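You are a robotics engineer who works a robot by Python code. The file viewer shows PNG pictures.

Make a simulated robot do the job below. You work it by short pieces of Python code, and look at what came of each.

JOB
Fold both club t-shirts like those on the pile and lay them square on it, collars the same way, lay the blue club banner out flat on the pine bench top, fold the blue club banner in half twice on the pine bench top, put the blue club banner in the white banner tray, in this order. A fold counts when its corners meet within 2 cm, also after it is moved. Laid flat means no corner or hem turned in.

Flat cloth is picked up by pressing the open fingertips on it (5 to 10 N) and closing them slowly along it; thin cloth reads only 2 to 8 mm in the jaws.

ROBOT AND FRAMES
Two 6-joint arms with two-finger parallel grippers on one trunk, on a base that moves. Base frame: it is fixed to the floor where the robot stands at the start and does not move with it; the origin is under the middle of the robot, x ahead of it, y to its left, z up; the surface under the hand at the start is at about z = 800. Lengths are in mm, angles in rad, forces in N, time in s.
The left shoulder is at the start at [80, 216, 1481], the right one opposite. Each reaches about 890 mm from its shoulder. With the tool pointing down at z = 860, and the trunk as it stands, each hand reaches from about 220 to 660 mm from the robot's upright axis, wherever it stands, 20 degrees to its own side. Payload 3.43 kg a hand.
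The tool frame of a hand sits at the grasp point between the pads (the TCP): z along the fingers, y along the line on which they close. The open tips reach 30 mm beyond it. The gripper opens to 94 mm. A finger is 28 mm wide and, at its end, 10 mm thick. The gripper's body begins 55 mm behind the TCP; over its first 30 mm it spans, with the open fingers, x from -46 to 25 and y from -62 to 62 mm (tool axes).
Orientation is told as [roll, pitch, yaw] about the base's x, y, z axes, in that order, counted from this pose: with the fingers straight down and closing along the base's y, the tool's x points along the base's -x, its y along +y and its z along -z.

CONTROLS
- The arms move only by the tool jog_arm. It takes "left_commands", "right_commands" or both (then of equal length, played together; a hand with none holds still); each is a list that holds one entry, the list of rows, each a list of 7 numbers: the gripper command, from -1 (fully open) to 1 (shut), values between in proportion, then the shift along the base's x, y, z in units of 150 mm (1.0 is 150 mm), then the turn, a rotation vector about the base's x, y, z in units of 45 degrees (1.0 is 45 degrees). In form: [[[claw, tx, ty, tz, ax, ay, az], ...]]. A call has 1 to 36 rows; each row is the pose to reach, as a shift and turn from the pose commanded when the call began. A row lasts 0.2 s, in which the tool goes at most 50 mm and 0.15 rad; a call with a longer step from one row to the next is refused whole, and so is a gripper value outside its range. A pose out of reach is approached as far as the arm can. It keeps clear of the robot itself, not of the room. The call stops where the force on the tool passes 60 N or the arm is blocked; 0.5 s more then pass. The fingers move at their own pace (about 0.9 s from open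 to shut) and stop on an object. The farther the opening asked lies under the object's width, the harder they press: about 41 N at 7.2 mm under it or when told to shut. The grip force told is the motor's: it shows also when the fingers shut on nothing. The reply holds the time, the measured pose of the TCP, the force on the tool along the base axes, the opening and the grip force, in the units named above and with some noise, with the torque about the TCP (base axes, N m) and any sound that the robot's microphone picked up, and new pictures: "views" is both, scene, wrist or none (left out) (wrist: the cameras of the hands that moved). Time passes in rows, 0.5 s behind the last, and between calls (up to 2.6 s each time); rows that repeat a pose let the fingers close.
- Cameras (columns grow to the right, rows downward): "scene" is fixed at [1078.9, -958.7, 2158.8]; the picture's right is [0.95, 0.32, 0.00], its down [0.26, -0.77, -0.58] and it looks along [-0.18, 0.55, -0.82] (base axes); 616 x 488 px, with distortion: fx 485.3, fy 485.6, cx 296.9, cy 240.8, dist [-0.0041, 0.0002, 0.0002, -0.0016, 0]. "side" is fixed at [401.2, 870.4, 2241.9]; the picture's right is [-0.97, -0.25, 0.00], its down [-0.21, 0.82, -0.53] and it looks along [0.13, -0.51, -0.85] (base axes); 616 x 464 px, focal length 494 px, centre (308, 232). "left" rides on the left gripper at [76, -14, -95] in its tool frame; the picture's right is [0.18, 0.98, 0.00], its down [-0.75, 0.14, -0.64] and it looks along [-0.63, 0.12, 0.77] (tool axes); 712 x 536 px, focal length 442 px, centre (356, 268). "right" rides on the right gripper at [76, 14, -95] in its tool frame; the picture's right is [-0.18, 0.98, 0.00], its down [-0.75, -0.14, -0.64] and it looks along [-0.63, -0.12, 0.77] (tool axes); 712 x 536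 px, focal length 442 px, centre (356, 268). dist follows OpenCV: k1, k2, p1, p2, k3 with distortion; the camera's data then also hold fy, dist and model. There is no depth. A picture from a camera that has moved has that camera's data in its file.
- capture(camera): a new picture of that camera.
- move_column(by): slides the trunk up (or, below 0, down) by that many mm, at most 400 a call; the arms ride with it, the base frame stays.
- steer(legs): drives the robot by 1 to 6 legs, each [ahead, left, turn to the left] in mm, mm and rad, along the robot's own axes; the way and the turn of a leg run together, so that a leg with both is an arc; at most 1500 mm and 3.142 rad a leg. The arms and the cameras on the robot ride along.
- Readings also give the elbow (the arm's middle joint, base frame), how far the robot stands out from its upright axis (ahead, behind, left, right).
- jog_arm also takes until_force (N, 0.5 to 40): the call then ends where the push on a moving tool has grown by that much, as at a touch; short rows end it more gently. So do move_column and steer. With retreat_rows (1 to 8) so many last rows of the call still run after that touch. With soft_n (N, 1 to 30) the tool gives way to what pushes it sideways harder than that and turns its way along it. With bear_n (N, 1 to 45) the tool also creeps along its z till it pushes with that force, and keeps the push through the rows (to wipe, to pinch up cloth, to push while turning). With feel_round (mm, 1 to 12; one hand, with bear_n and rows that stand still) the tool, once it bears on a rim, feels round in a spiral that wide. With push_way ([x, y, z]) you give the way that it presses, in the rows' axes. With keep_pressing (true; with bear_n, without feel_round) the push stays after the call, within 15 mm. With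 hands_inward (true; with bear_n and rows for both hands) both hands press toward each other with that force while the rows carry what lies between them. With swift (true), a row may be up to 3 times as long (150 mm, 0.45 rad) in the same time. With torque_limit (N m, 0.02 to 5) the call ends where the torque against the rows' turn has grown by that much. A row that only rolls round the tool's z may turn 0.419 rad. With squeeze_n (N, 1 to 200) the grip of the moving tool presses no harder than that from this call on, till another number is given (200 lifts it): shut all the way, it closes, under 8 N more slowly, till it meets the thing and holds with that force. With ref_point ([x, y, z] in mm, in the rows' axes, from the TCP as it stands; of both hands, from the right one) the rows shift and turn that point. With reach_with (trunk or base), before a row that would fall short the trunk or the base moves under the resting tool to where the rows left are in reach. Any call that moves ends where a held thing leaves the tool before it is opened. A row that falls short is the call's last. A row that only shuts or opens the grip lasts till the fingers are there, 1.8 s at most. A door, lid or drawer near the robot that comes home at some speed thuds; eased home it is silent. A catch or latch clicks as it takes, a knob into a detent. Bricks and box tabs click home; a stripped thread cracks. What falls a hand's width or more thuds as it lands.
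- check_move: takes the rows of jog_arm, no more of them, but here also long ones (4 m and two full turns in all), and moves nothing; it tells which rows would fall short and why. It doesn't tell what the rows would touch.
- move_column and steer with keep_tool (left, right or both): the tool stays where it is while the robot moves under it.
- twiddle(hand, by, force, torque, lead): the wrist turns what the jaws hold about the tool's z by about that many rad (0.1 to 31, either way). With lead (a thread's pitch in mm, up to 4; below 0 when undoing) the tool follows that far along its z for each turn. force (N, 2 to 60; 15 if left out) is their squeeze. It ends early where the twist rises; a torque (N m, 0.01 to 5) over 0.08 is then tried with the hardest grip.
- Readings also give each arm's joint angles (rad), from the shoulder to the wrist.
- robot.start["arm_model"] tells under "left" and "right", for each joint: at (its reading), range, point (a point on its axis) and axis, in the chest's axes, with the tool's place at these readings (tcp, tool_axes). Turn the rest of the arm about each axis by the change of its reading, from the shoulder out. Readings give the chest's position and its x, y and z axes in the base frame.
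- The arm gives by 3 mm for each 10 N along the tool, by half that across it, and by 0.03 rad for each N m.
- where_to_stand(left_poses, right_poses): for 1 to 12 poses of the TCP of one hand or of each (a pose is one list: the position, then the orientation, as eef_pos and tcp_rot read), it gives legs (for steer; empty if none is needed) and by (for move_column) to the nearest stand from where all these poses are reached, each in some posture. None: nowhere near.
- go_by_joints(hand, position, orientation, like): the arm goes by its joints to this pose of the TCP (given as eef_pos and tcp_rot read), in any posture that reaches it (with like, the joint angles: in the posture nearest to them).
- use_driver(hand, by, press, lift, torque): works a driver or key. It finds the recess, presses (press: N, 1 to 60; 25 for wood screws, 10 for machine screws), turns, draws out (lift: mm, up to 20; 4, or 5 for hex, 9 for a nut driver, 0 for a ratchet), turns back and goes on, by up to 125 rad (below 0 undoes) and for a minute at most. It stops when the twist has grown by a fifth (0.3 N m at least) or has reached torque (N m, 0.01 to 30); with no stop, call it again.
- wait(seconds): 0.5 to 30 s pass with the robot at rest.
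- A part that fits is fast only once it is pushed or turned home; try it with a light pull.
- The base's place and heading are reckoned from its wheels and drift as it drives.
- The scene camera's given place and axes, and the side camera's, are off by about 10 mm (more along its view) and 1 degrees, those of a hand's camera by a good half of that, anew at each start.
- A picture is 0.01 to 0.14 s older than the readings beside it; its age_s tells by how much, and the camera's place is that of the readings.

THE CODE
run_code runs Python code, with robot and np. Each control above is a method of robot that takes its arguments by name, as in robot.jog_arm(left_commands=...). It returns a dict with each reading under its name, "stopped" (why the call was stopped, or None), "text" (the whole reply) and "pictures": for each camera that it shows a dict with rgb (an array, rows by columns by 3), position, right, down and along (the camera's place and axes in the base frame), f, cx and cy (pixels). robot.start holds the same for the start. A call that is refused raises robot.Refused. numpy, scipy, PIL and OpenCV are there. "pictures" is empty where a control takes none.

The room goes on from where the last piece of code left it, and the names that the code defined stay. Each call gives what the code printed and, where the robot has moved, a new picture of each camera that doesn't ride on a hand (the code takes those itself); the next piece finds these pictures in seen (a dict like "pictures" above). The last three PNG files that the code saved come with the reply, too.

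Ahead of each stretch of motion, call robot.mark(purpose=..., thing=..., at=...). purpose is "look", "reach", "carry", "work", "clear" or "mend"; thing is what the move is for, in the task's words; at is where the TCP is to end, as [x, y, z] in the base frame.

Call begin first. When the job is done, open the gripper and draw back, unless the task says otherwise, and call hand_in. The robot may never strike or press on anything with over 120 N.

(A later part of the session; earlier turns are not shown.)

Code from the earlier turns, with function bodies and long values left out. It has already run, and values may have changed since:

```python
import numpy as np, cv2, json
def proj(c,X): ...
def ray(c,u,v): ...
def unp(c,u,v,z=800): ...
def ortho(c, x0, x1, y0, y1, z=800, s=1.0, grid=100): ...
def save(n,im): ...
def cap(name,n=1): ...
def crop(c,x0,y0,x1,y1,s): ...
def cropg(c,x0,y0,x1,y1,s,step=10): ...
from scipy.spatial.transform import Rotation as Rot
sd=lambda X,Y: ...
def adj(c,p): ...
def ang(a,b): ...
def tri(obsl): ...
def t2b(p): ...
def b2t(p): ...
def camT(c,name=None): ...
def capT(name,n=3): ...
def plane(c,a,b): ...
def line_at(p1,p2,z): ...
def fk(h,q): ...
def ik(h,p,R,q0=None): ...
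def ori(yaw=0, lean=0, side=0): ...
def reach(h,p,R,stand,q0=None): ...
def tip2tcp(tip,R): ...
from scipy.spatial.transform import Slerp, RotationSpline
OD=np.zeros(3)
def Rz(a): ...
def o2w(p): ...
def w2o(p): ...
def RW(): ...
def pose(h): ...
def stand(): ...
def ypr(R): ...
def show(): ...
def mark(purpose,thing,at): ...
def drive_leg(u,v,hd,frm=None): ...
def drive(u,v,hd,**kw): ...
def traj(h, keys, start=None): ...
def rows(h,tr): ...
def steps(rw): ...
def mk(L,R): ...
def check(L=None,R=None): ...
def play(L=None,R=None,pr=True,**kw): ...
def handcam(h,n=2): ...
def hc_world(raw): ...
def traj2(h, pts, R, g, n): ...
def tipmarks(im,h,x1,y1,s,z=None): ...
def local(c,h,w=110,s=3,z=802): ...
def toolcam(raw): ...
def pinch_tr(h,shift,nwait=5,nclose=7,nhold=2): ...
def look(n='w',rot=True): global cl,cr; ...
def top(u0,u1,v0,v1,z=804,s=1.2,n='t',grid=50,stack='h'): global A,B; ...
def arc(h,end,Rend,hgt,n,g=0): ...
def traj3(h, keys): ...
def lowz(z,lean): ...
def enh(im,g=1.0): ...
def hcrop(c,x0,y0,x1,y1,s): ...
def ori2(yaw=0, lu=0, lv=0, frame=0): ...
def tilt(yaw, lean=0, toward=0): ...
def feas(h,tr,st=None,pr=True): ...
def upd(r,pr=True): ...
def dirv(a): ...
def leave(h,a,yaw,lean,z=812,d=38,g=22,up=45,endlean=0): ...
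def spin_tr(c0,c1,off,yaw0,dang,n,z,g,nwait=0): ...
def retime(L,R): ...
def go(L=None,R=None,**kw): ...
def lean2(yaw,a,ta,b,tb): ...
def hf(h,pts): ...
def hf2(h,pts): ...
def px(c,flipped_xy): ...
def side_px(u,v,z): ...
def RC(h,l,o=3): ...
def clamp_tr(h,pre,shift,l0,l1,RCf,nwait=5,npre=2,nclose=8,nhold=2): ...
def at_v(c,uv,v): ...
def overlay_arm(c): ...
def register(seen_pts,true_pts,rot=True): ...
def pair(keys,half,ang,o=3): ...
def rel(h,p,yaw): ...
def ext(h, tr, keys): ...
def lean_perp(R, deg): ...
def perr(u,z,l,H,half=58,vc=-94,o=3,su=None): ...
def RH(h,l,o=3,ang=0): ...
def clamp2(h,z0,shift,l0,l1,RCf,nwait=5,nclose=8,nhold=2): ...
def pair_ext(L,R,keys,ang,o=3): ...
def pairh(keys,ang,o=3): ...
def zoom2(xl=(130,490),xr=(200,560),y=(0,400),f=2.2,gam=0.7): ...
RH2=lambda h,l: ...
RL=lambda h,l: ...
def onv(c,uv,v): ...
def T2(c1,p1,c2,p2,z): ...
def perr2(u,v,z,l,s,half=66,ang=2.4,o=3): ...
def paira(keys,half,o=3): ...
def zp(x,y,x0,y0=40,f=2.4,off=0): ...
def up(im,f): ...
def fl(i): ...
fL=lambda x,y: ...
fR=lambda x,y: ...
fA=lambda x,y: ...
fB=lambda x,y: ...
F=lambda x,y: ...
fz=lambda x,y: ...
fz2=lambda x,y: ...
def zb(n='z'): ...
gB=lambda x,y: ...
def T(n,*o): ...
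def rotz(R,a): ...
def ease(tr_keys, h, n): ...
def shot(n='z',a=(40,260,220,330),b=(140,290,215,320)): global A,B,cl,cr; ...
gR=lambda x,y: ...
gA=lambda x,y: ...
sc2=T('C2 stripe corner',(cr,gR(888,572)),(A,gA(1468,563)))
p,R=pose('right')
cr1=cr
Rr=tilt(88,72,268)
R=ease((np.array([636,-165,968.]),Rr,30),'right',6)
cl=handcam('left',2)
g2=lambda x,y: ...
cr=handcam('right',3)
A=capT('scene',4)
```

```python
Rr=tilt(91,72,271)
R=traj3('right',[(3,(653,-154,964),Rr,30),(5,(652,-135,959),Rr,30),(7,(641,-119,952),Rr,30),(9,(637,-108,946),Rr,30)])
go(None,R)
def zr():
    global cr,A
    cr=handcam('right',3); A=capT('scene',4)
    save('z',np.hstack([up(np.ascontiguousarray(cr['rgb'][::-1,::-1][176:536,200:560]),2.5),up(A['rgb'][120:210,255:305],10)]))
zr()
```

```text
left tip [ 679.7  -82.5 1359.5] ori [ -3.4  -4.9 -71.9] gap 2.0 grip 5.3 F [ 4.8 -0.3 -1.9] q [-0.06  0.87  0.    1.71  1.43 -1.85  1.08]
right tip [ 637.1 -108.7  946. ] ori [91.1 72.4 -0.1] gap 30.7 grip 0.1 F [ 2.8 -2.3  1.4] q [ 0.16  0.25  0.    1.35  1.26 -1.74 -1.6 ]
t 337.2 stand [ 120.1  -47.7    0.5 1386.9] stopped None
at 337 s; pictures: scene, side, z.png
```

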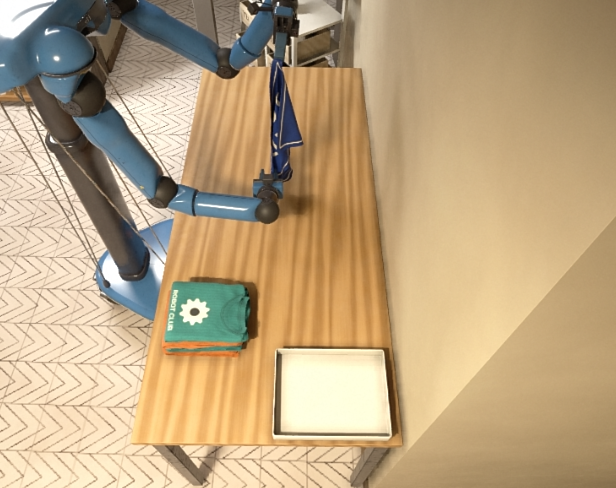

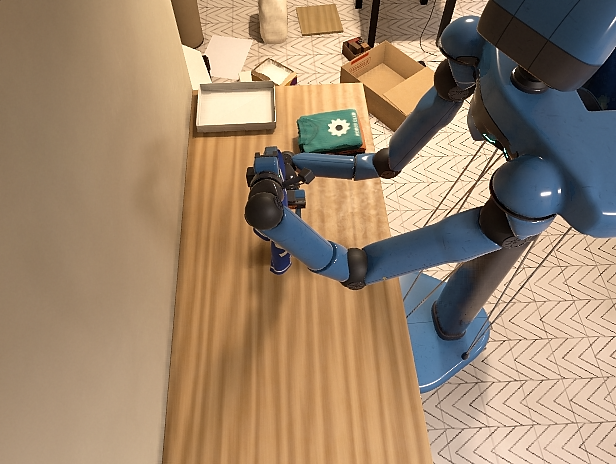

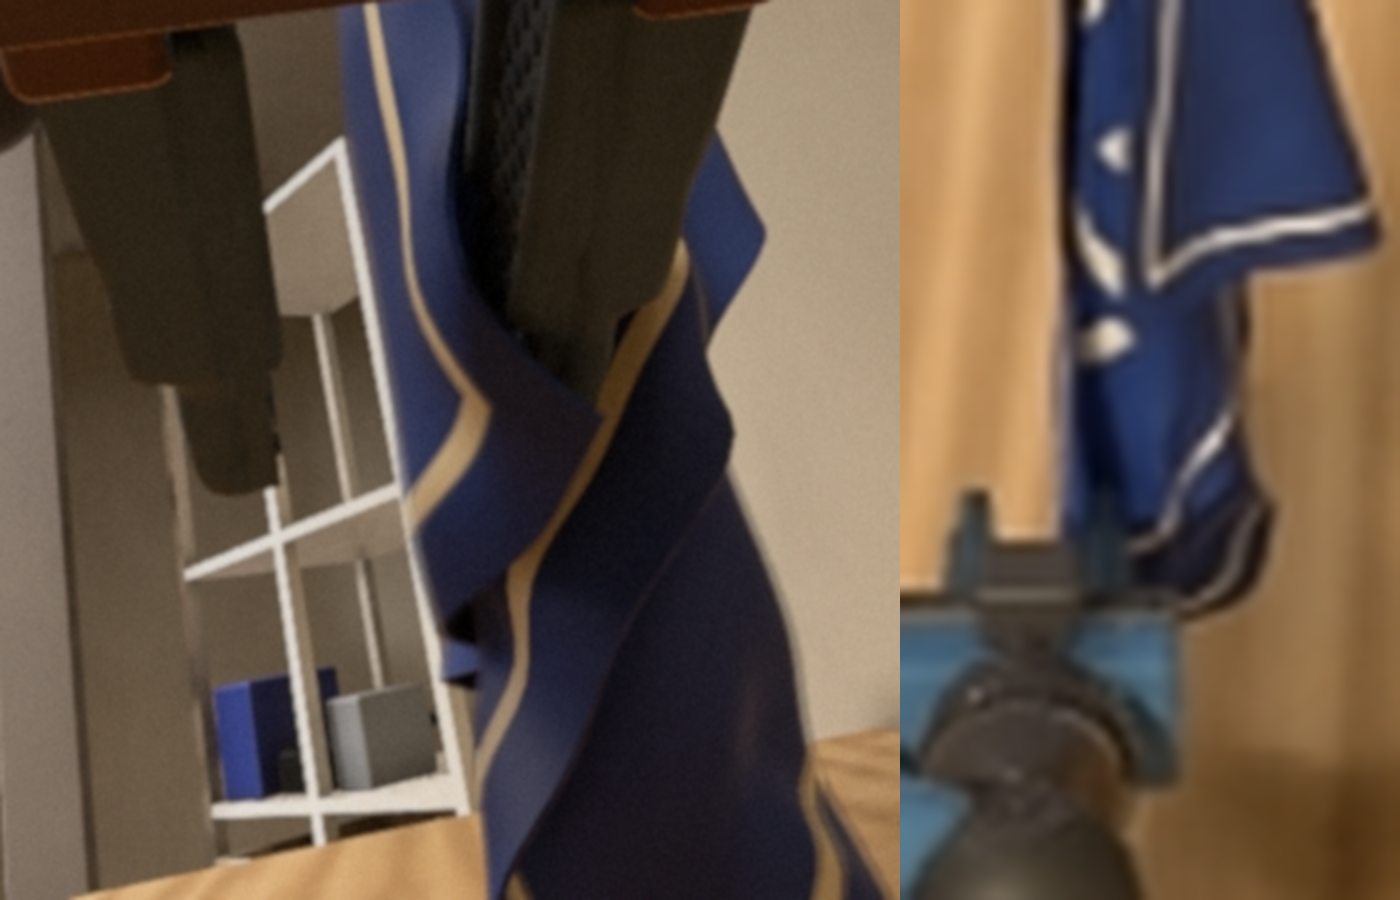

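```python
p,_=pose('right')
R=traj3('right',[(3,p+[9,3,-1],Rr,12),(4,p+[14,3,-1],Rr,0),(6,p+[14,3,-1],Rr,0),(10,p+[-15,-50,35],tilt(91,64,268),0)])
go(None,R); zr()
```

```text
left tip [ 679.7  -82.6 1359.4] ori [ -3.4  -4.9 -71.9] gap 2.0 grip 5.2 F [ 3.5 -1.1 -2.6] q [-0.06  0.87  0.    1.71  1.43 -1.85  1.08]
right tip [ 621.5 -158.4  980.8] ori [94.7 63.8 -5.7] gap 5.9 grip 41.5 F [ 2.9 -0.1  0.7] q [ 0.26  0.21  0.    1.62  1.17 -1.88 -1.48]
t 341.7 stand [ 120.1  -47.7    0.5 1386.8] stopped None
at 342 s; pictures: scene, side, z.png
```

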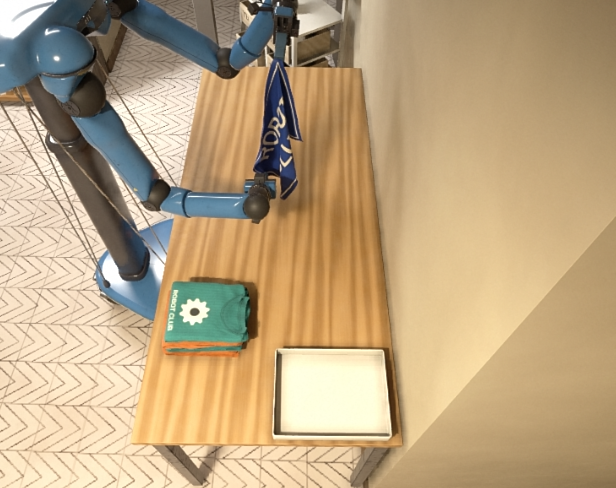

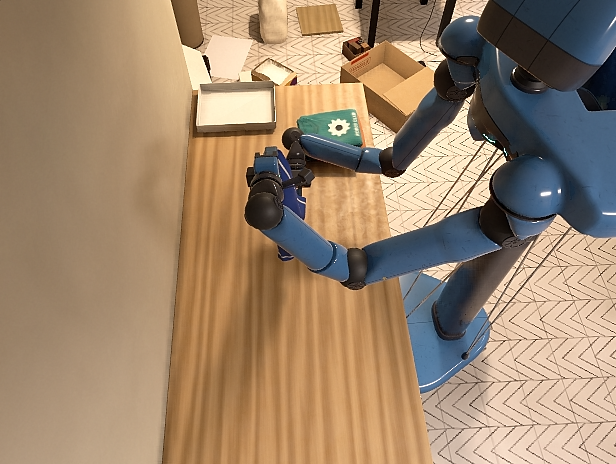

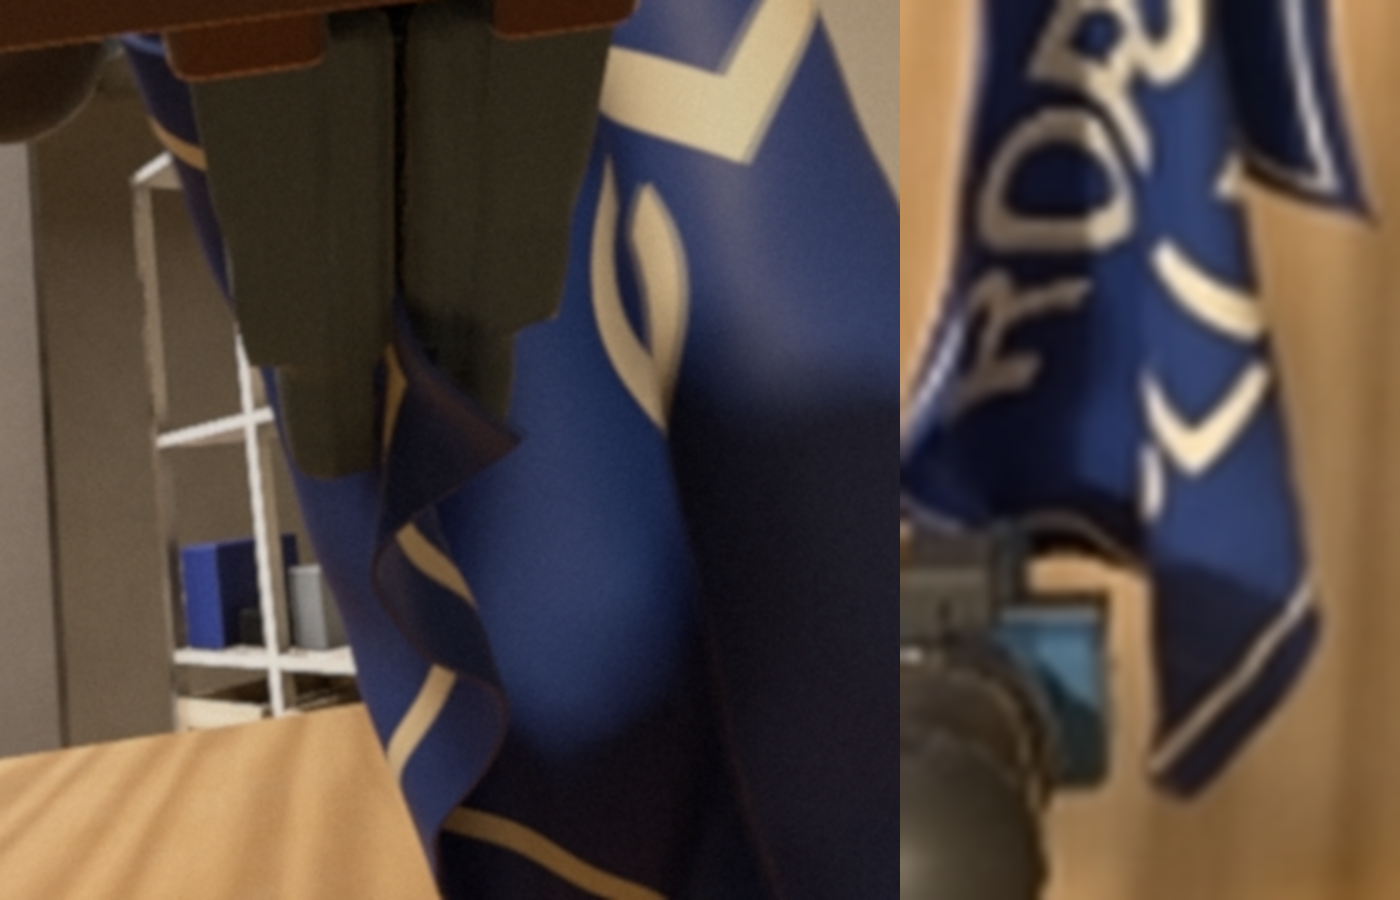

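```python
vc=-48
def BL(l,o=18): return lean2(90,o,90,l,180)      # left hand: camera inside, leaning outward
def BR(l,o=5): return lean2(90,o,-90,l,180)
RLm=Slerp([0,1],Rot.from_matrix(np.array([pose('left')[1],BL(48)])))(0.4).as_matrix()
RRm=Slerp([0,1],Rot.from_matrix(np.array([pose('right')[1],BR(48)])))(0.45).as_matrix()
L=traj3('left',[(7,(730,10,1290),RLm,0),(16,(785,vc+201,1135),BL(48),0)])
R=traj3('right',[(7,(700,-215,1105),RRm,0),(16,(785,vc-201,1135),BR(48),0)])
feas('left',L);feas('right',R); print(max(np.linalg.norm(a[0]-b[0]) for a,b in zip(L,R)))
mark('carry','blue club banner',(430,vc,845))
go(L,R); shot(a=(60,280,230,380),b=(130,320,190,330))
```

```text
left err 0.0 at 9 qmin [-0.04  0.43  0.    1.74  0.41 -1.84  1.11] qmax [ 0.13  0.85  0.    2.02  1.38 -1.6   1.49]
right err 0.0 at 6 qmin [ 0.03  0.23  0.    1.7   0.1  -1.94 -1.58] qmax [ 0.27  0.44  0.    2.05  1.13 -1.62 -1.34]
402.00000000000006
left tip [ 784.2  152.8 1134.5] ori [ 76.3 -11.8 -49.6] gap 2.0 grip 5.2 F [ 2.7 -0.1  0.3] q [ 0.13  0.43  0.    1.98  0.42 -1.6   1.48]
right tip [ 785.1 -248.4 1135.8] ori [ 94.    3.  -48.2] gap 5.9 grip 40.7 F [-0.2  0.2 -1.4] q [ 0.02  0.41  0.    2.04  0.1  -1.62 -1.58]
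t 345.5 stand [ 120.1  -47.7    0.5 1386.9] stopped None
at 346 s; pictures: scene, side, z.png, w.png
```

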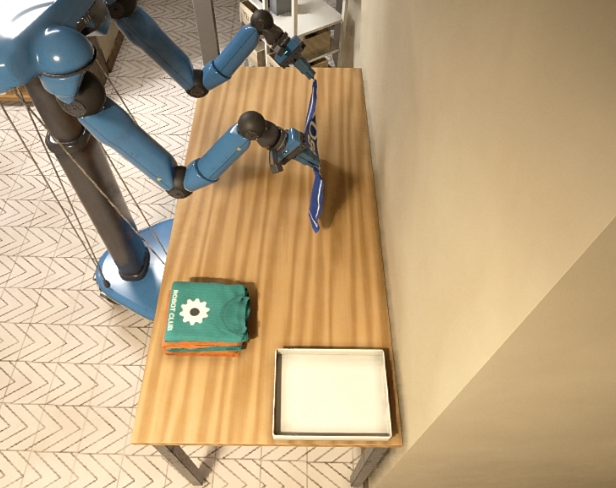

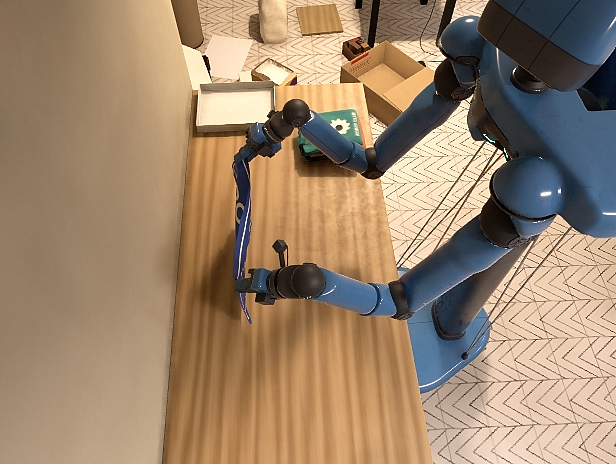

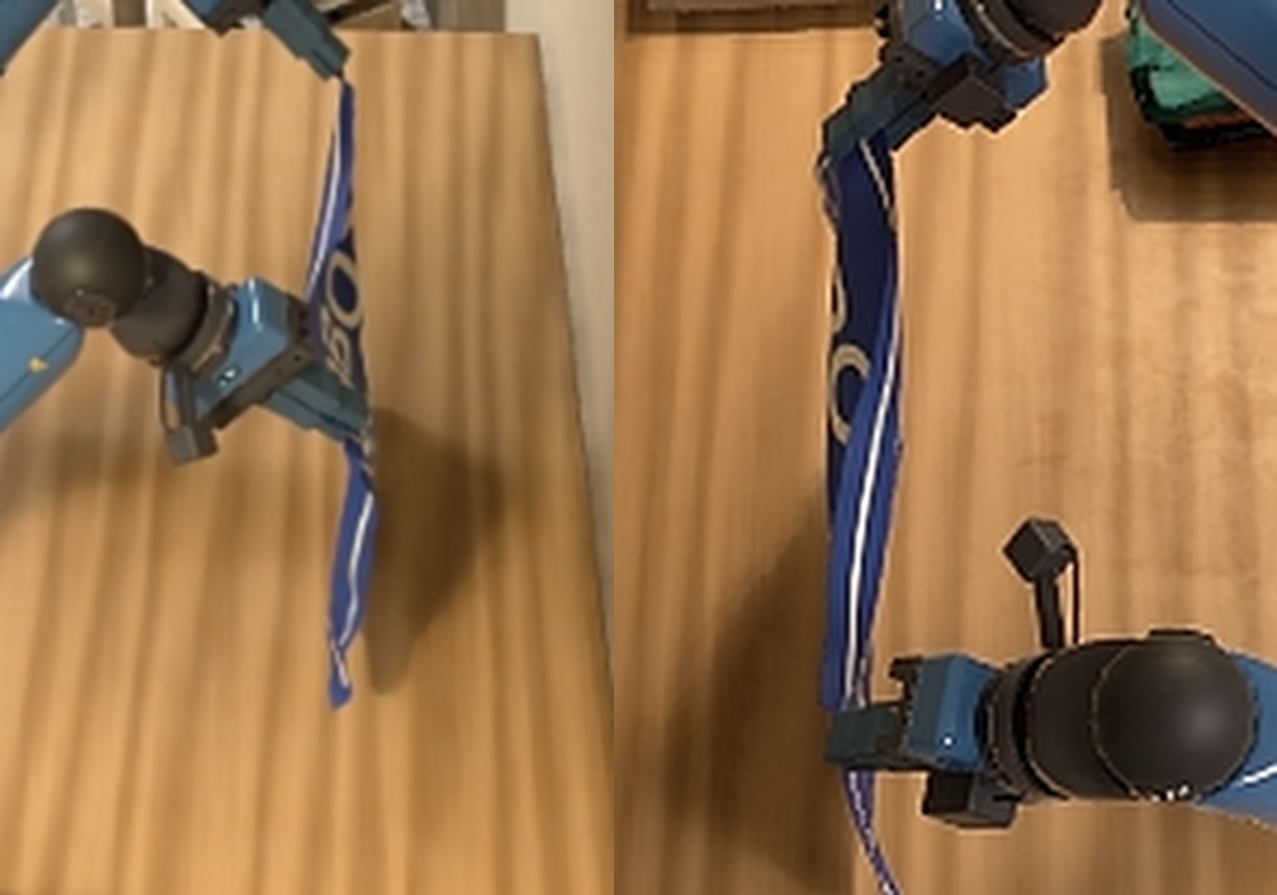

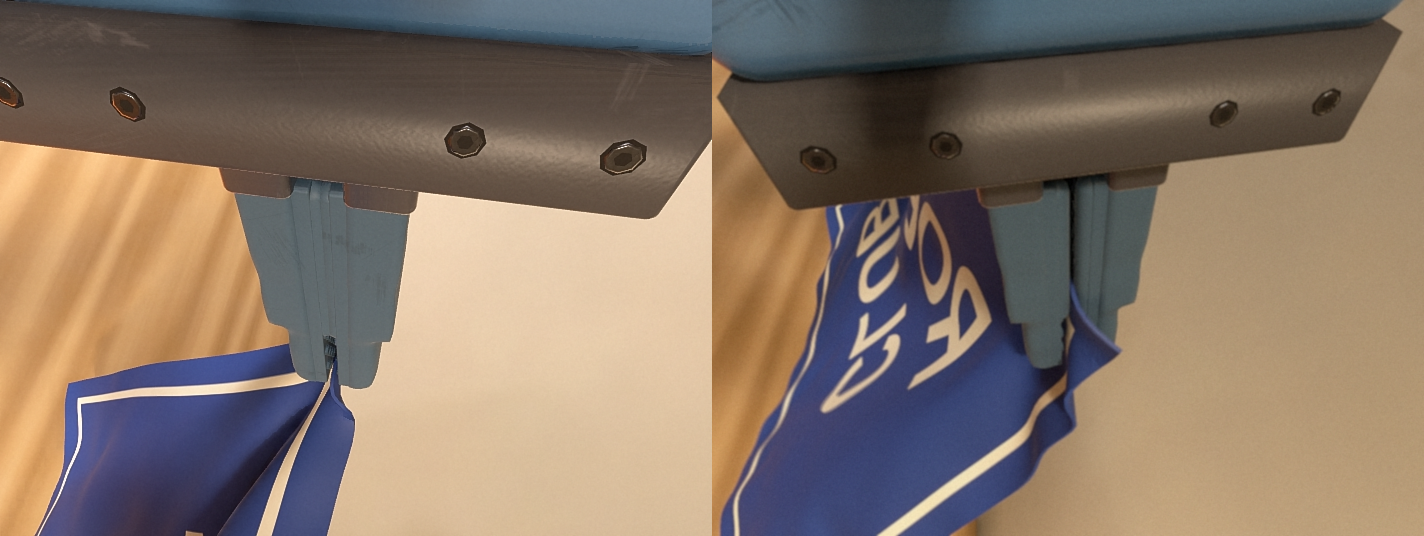

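```python
ks=[(3,778,1098,46),(5,748,1052,42),(8,680,985,36),(11,592,907,30),(14,497,843,24),(17,432,815,22)]
L=traj3('left',[(n,(u,vc+202.5,z),BL(l,14),0) for n,u,z,l in ks]); R=traj3('right',[(n,(u,vc-202.5,z),BR(l,4),0) for n,u,z,l in ks])
feas('left',L);feas('right',R)
mark('work','blue club banner',(432,vc,845))
go(L,R); look(); top(330,830,-350,260,z=802,s=1.4)
```

```text
left err 0.0 at 1 qmin [ 0.09 -0.57  0.    1.97  0.31 -1.59  1.19] qmax [ 0.27  0.42  0.    2.14  0.38 -1.29  1.49]
right err 0.0 at 1 qmin [ 0.02 -0.6   0.    2.02  0.08 -1.61 -1.63] qmax [ 0.04  0.4   0.    2.18  0.09 -1.2  -1.58]
left tip [432.2 154.2 815.6] ori [ 84.8 -13.2 -22.7] gap 2.0 grip 6.0 F [ 3.  -1.8  1.4] q [ 0.28 -0.56  0.    2.14  0.36 -1.3   1.19]
right tip [ 432.4 -250.9  815.2] ori [ 91.2   3.6 -21.8] gap 5.9 grip 40.2 F [ 0.8 -0.5  0.9] q [ 0.03 -0.6   0.    2.18  0.08 -1.2  -1.61]
t 349.5 stand [ 120.1  -47.7    0.5 1386.9] stopped None
at 350 s; pictures: scene, side, w.png, t.png
```

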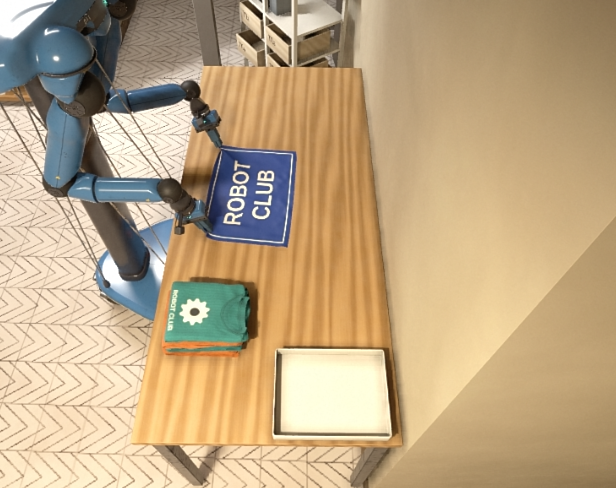

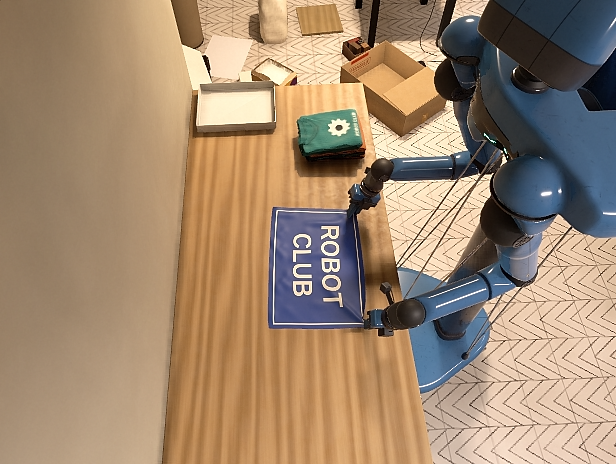

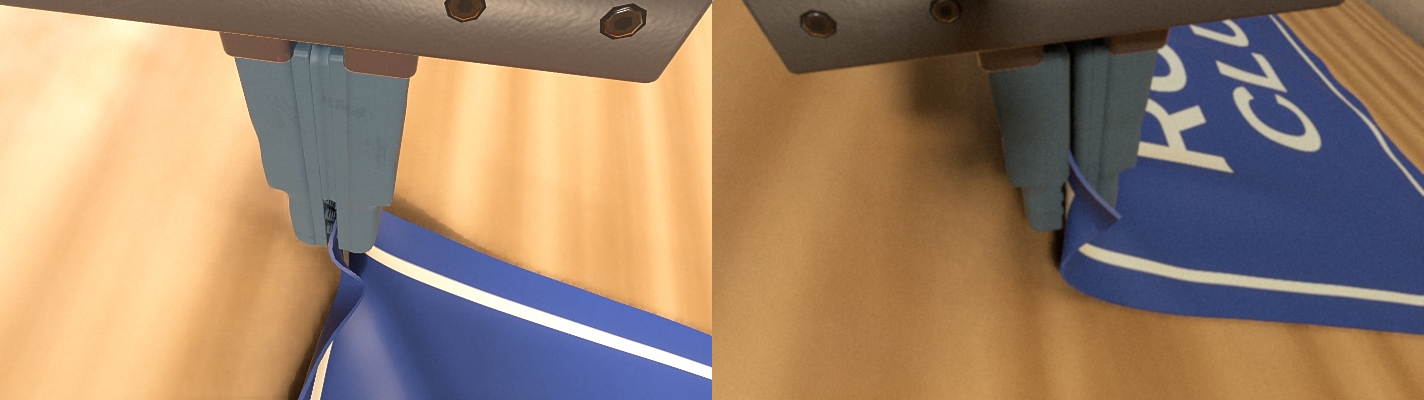

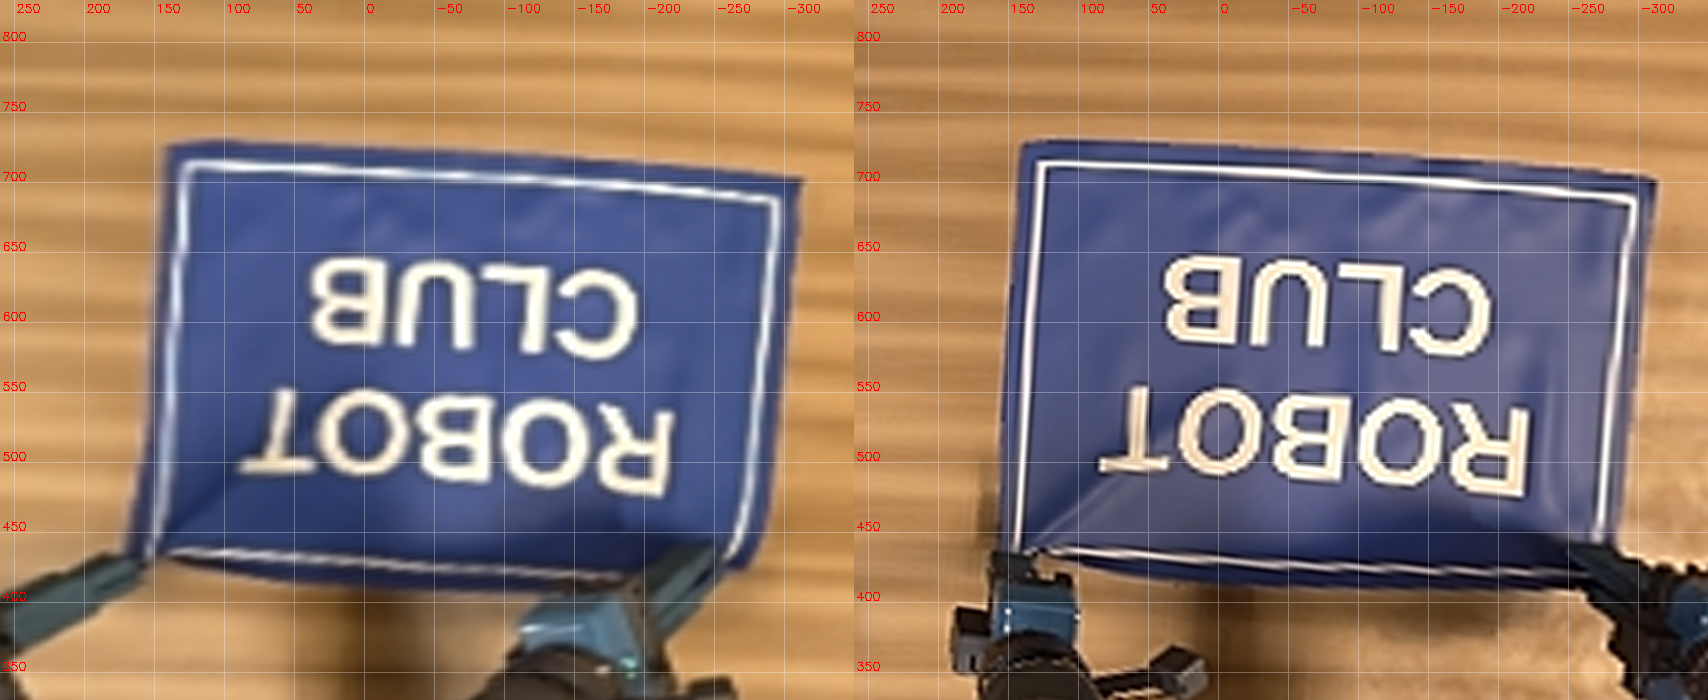

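```python
ang=-3.3
FL=np.array([728,141.]); FR=np.array([702,-313.])
offs=np.array([0,8.])      # reckoning error seen at the held corners, refined below
L=leave('left',150,88,26,z=809,d=36,endlean=6,up=40); R=leave('right',196,90,22,z=809,d=42,endlean=6,up=40)
hL=np.r_[FL+offs-25*dirv(45+ang)[:2],850]; hR=np.r_[FR+offs-25*dirv(-45+ang)[:2],850]
L=ext('left',L,[(6,(560,150,880),tilt(112,10,180),32),(12,hL,tilt(135+ang),32)])
R=ext('right',R,[(6,(540,-280,880),tilt(66,10,180),32),(12,hR,tilt(45+ang),32)])
feas('left',L);feas('right',R)
mark('clear','blue club banner',(700,vc,880))
go(L,R); look(); top(330,830,-350,260,z=802,s=1.4)
save('l',np.hstack([local(cl,'left',w=110,s=3,z=802),local(cr,'right',w=110,s=3,z=802)]))
```

```text
left err 0.0 at 1 qmin [-0.08 -0.55  0.    1.25 -0.02 -1.82  1.32] qmax [ 0.18  0.46  0.    2.3   0.26 -1.32  2.37]
right err 0.0 at 5 qmin [ 0.03 -0.58  0.    1.39 -0.01 -1.83 -1.64] qmax [ 0.08  0.37  0.    2.32  0.1  -1.33 -0.78]
left tip [710.2 132.7 850.2] ori [131.6  -0.1   0.3] gap 31.0 grip 0.0 F [ 1.7 -1.5 -0.1] q [-0.08  0.46  0.    1.25  0.   -1.71  2.36]
right tip [ 686.7 -286.5  849.2] ori [41.8  0.2 -0.2] gap 31.0 grip 0.0 F [1.3 0.6 0.3] q [ 0.06  0.37  0.    1.39  0.   -1.75 -0.78]
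t 355.1 stand [ 120.2  -47.8    0.5 1386.9] stopped None
at 355 s; pictures: scene, side, w.png, t.png, l.png
```

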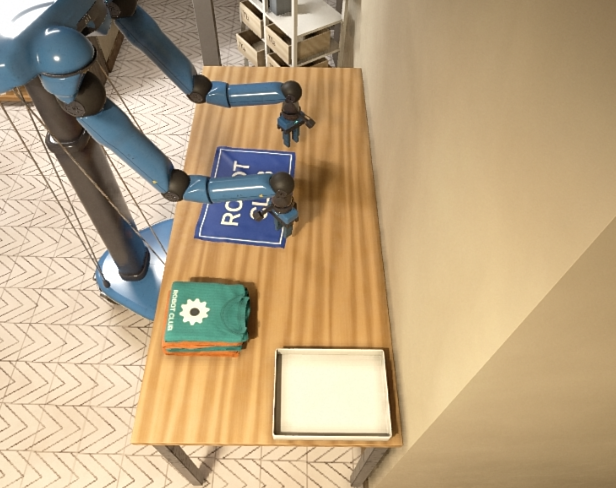

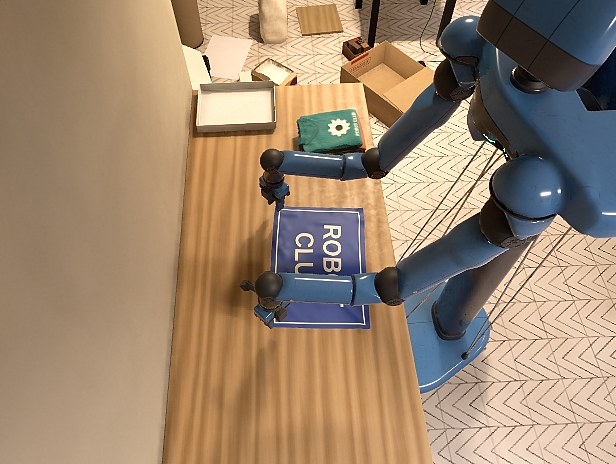

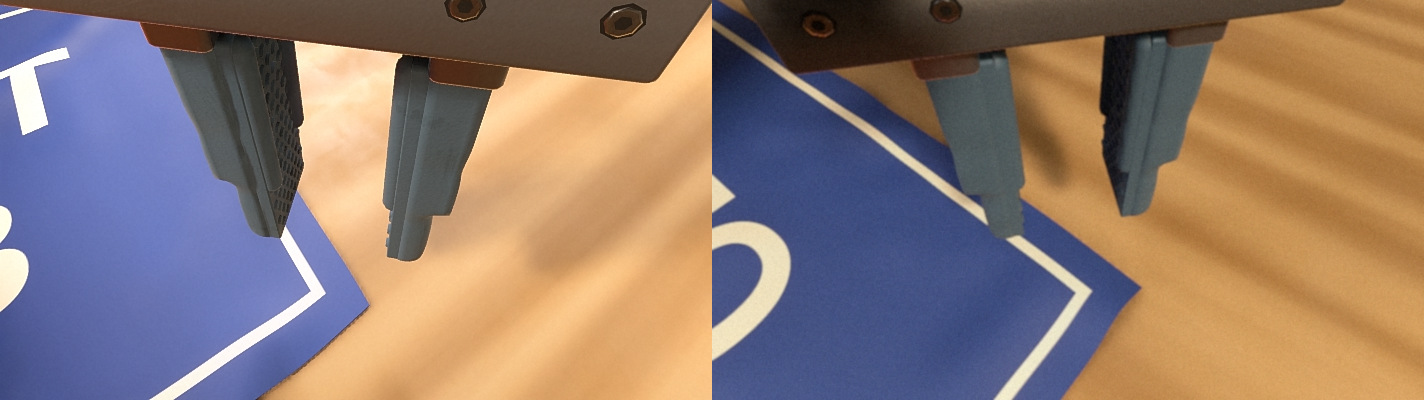

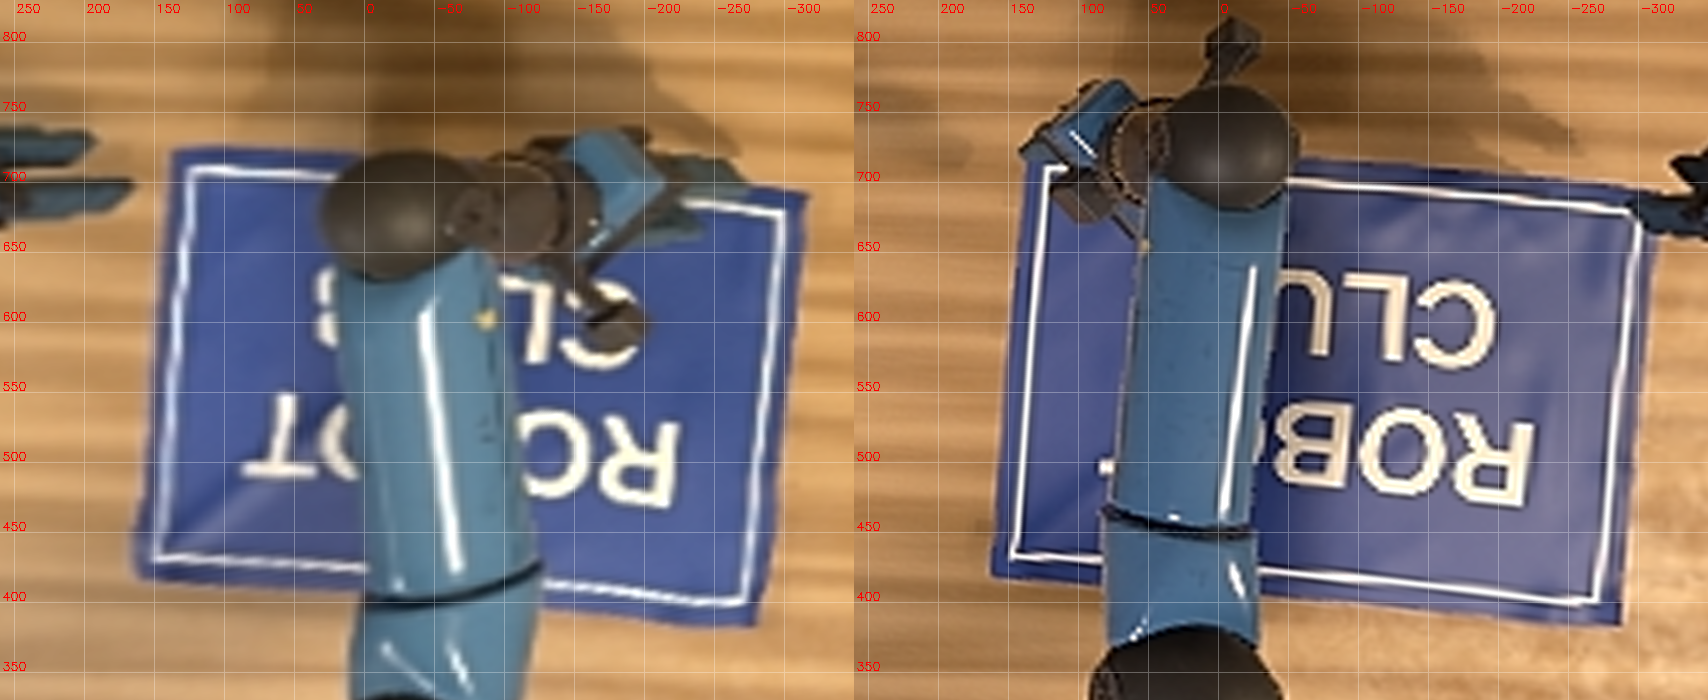

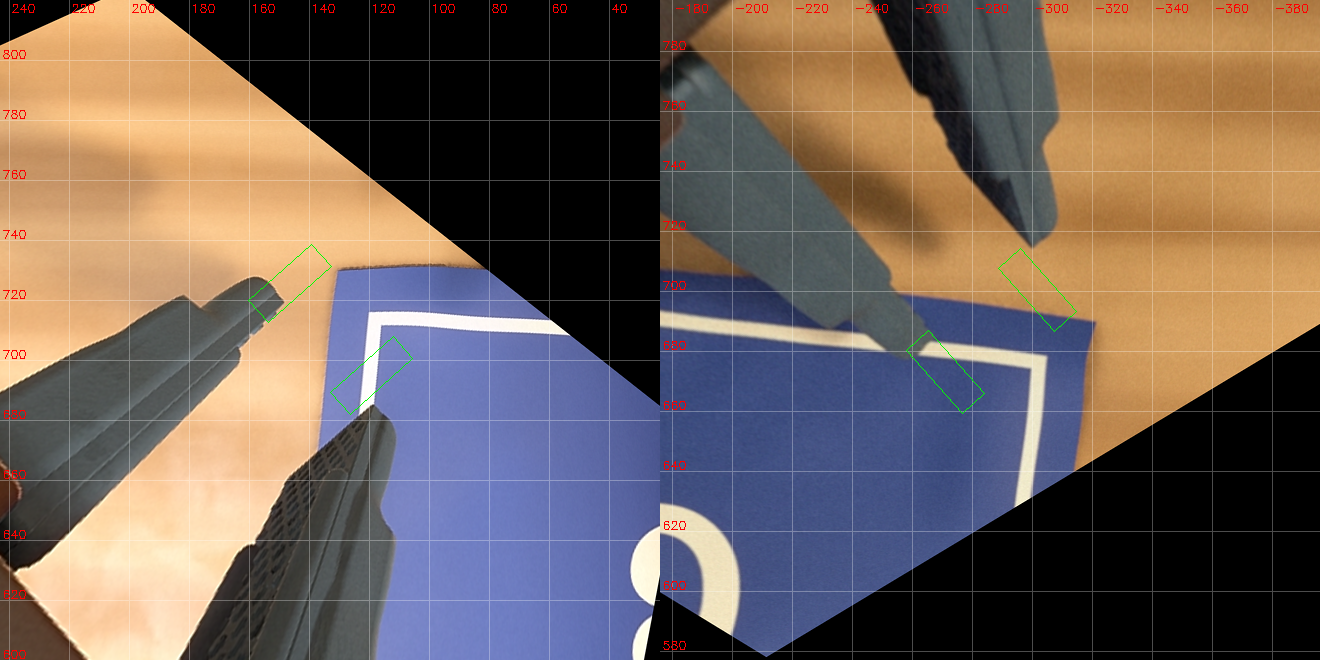

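```python
A=capT('scene',8);B=capT('side',8); look()
def cornercrop(c,P,w=40,s=5,z=802): return ortho(c,int(P[0])-w,int(P[0])+w,int(P[1])-w,int(P[1])+w,z=z,s=s,grid=10)[:2*w*s,:2*w*s]
Ps=[(720,130),(690,-310),(420,150),(390,-270)]
save('z',np.vstack([np.hstack([cornercrop(A,P) for P in Ps]),np.hstack([cornercrop(B,P) for P in Ps])]))
save('l',np.hstack([cornercrop(cl,Ps[0],s=7),cornercrop(cr,Ps[1],s=7)]))
save('t',np.hstack([up(A['rgb'][135:260,185:310],6.4),up(B['rgb'][200:340,260:385],5.715)[:800]]))
```

```text
at 355 s; pictures: z.png, l.png, t.png
```

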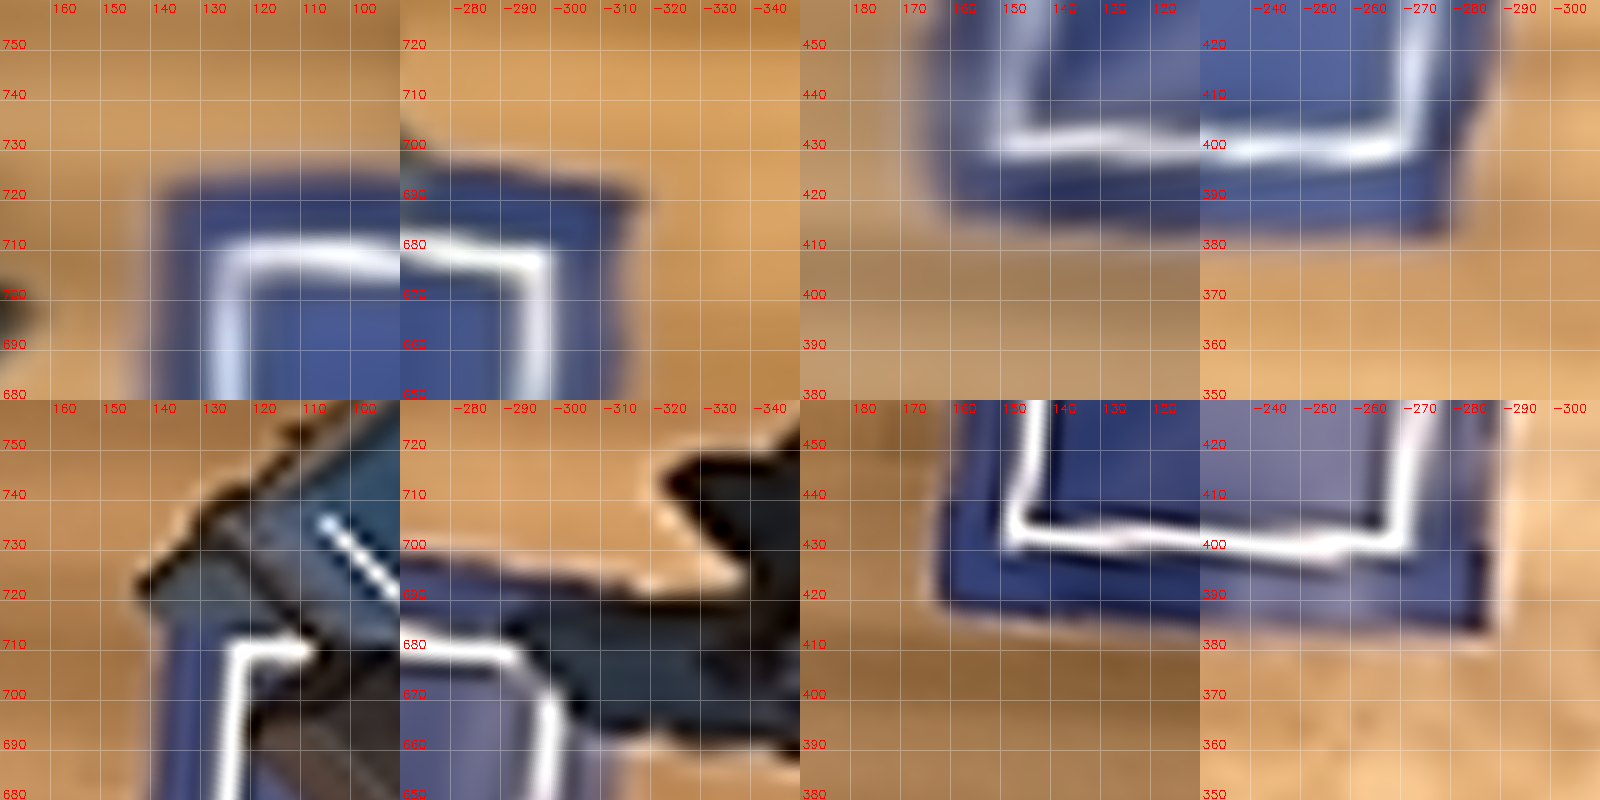

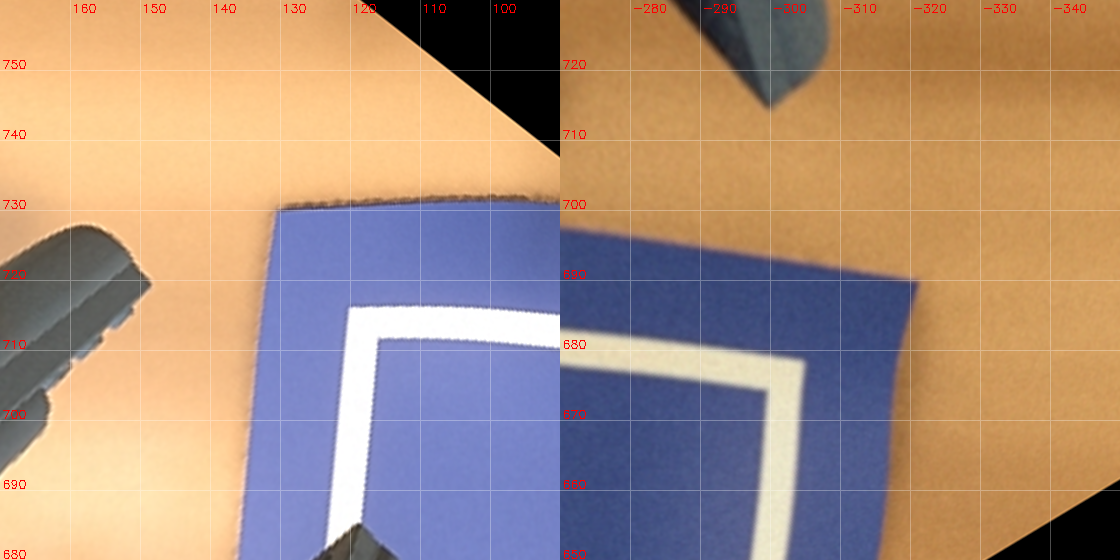

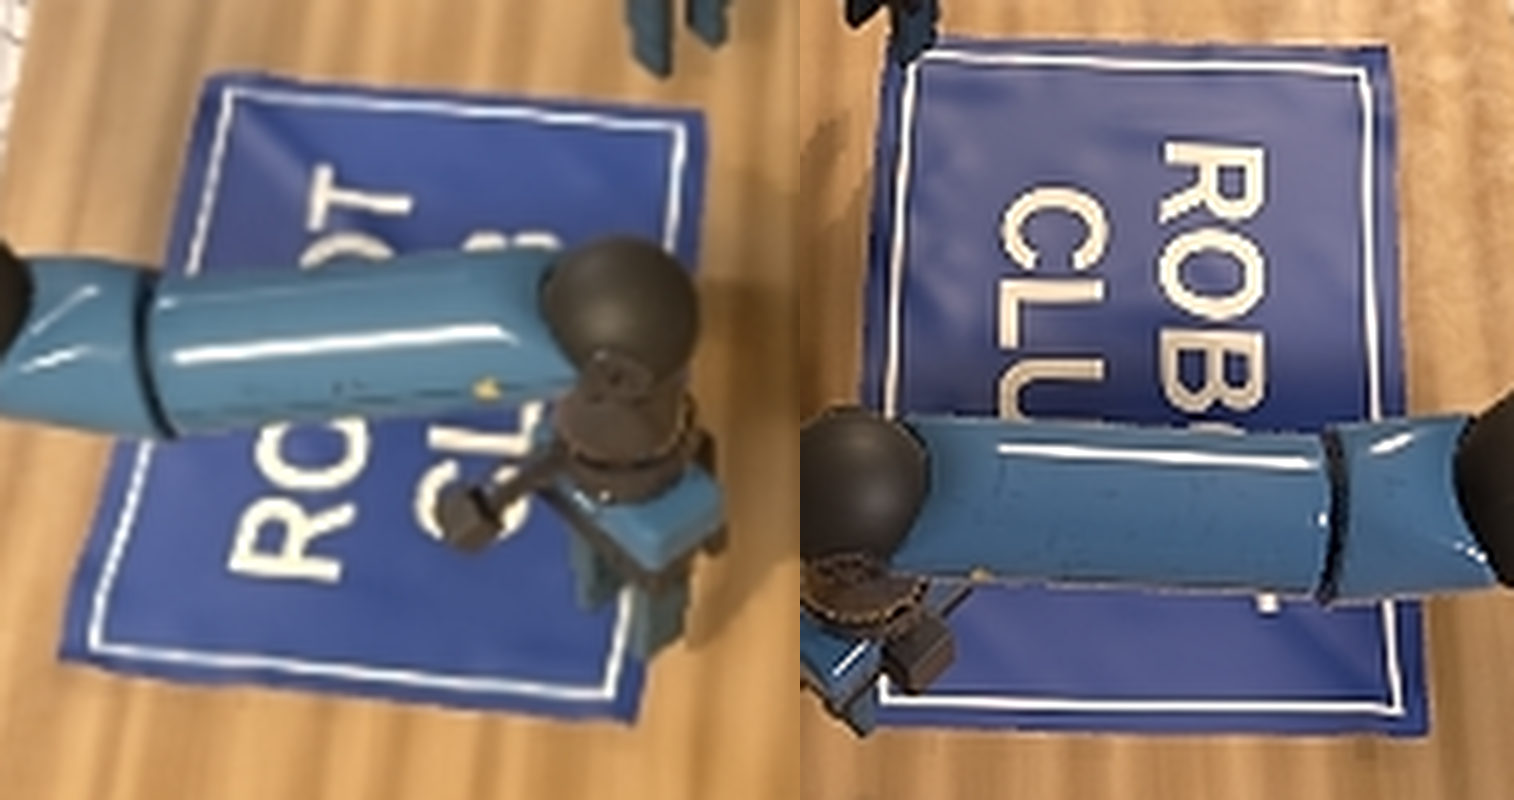

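```python
def regmap(P,OD0):
    a=OD[2]-OD0[2]; return Rz(a)[:2,:2]@(np.array(P,float)-OD0[:2])+OD[:2]
OD0=OD.copy(); register([(714,118),(676.5,-302.5)],[(709.5,123.5),(678,-297.5)])
FL=regmap((730,130.5),OD0); FR=regmap((689.5,-321),OD0); print(FL,FR)
bl,br=40.5,-49.5
L=traj3('left',[(2,np.r_[FL-25*dirv(bl)[:2],828],tilt(bl+90),32),(4,np.r_[FL-25*dirv(bl)[:2],808],tilt(bl+90),32)])
R=traj3('right',[(2,np.r_[FR-25*dirv(br)[:2],828],tilt(br+90),32),(4,np.r_[FR-25*dirv(br)[:2],808],tilt(br+90),32)])
mark('reach','blue club banner',np.r_[(FL+FR)/2,832])
go(L,R,pr=False)
go(pinch_tr('left',-14.5*dirv(bl),nwait=4),pinch_tr('right',-14.5*dirv(br),nwait=4),bear_n=7)
look(); zoom2((170,512),(200,542),(40,400),2.4,0.9)
```

```text
turn 0.82 shift [-1.5  5.2] resid [[-0.0, -0.0], [0.0, 0.0]]
[725.31981118 136.22292002] [ 691.26280614 -315.80873862]
  | left_mean force: [4.47, 0.74, 6.68] | right_mean force: [2.93, -0.56, 6.59]
left tip [696.7 110.8 801.4] ori [130.5  -0.   -0.3] gap 3.0 grip 5.1 F [ 4.5 -0.4  6.7] q [-0.13  0.45  0.    1.12 -0.   -1.56  2.39]
right tip [ 666.1 -286.4  801.7] ori [40.4 -0.1 -0.2] gap 2.3 grip 8.8 F [ 2.6 -1.4  6.8] q [ 0.07  0.31  0.    1.33 -0.   -1.64 -0.75]
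t 359.6 stand [ 118.1  -50.7    1.3 1386.9] stopped None
at 360 s; pictures: scene, side, w.png, z.png
```

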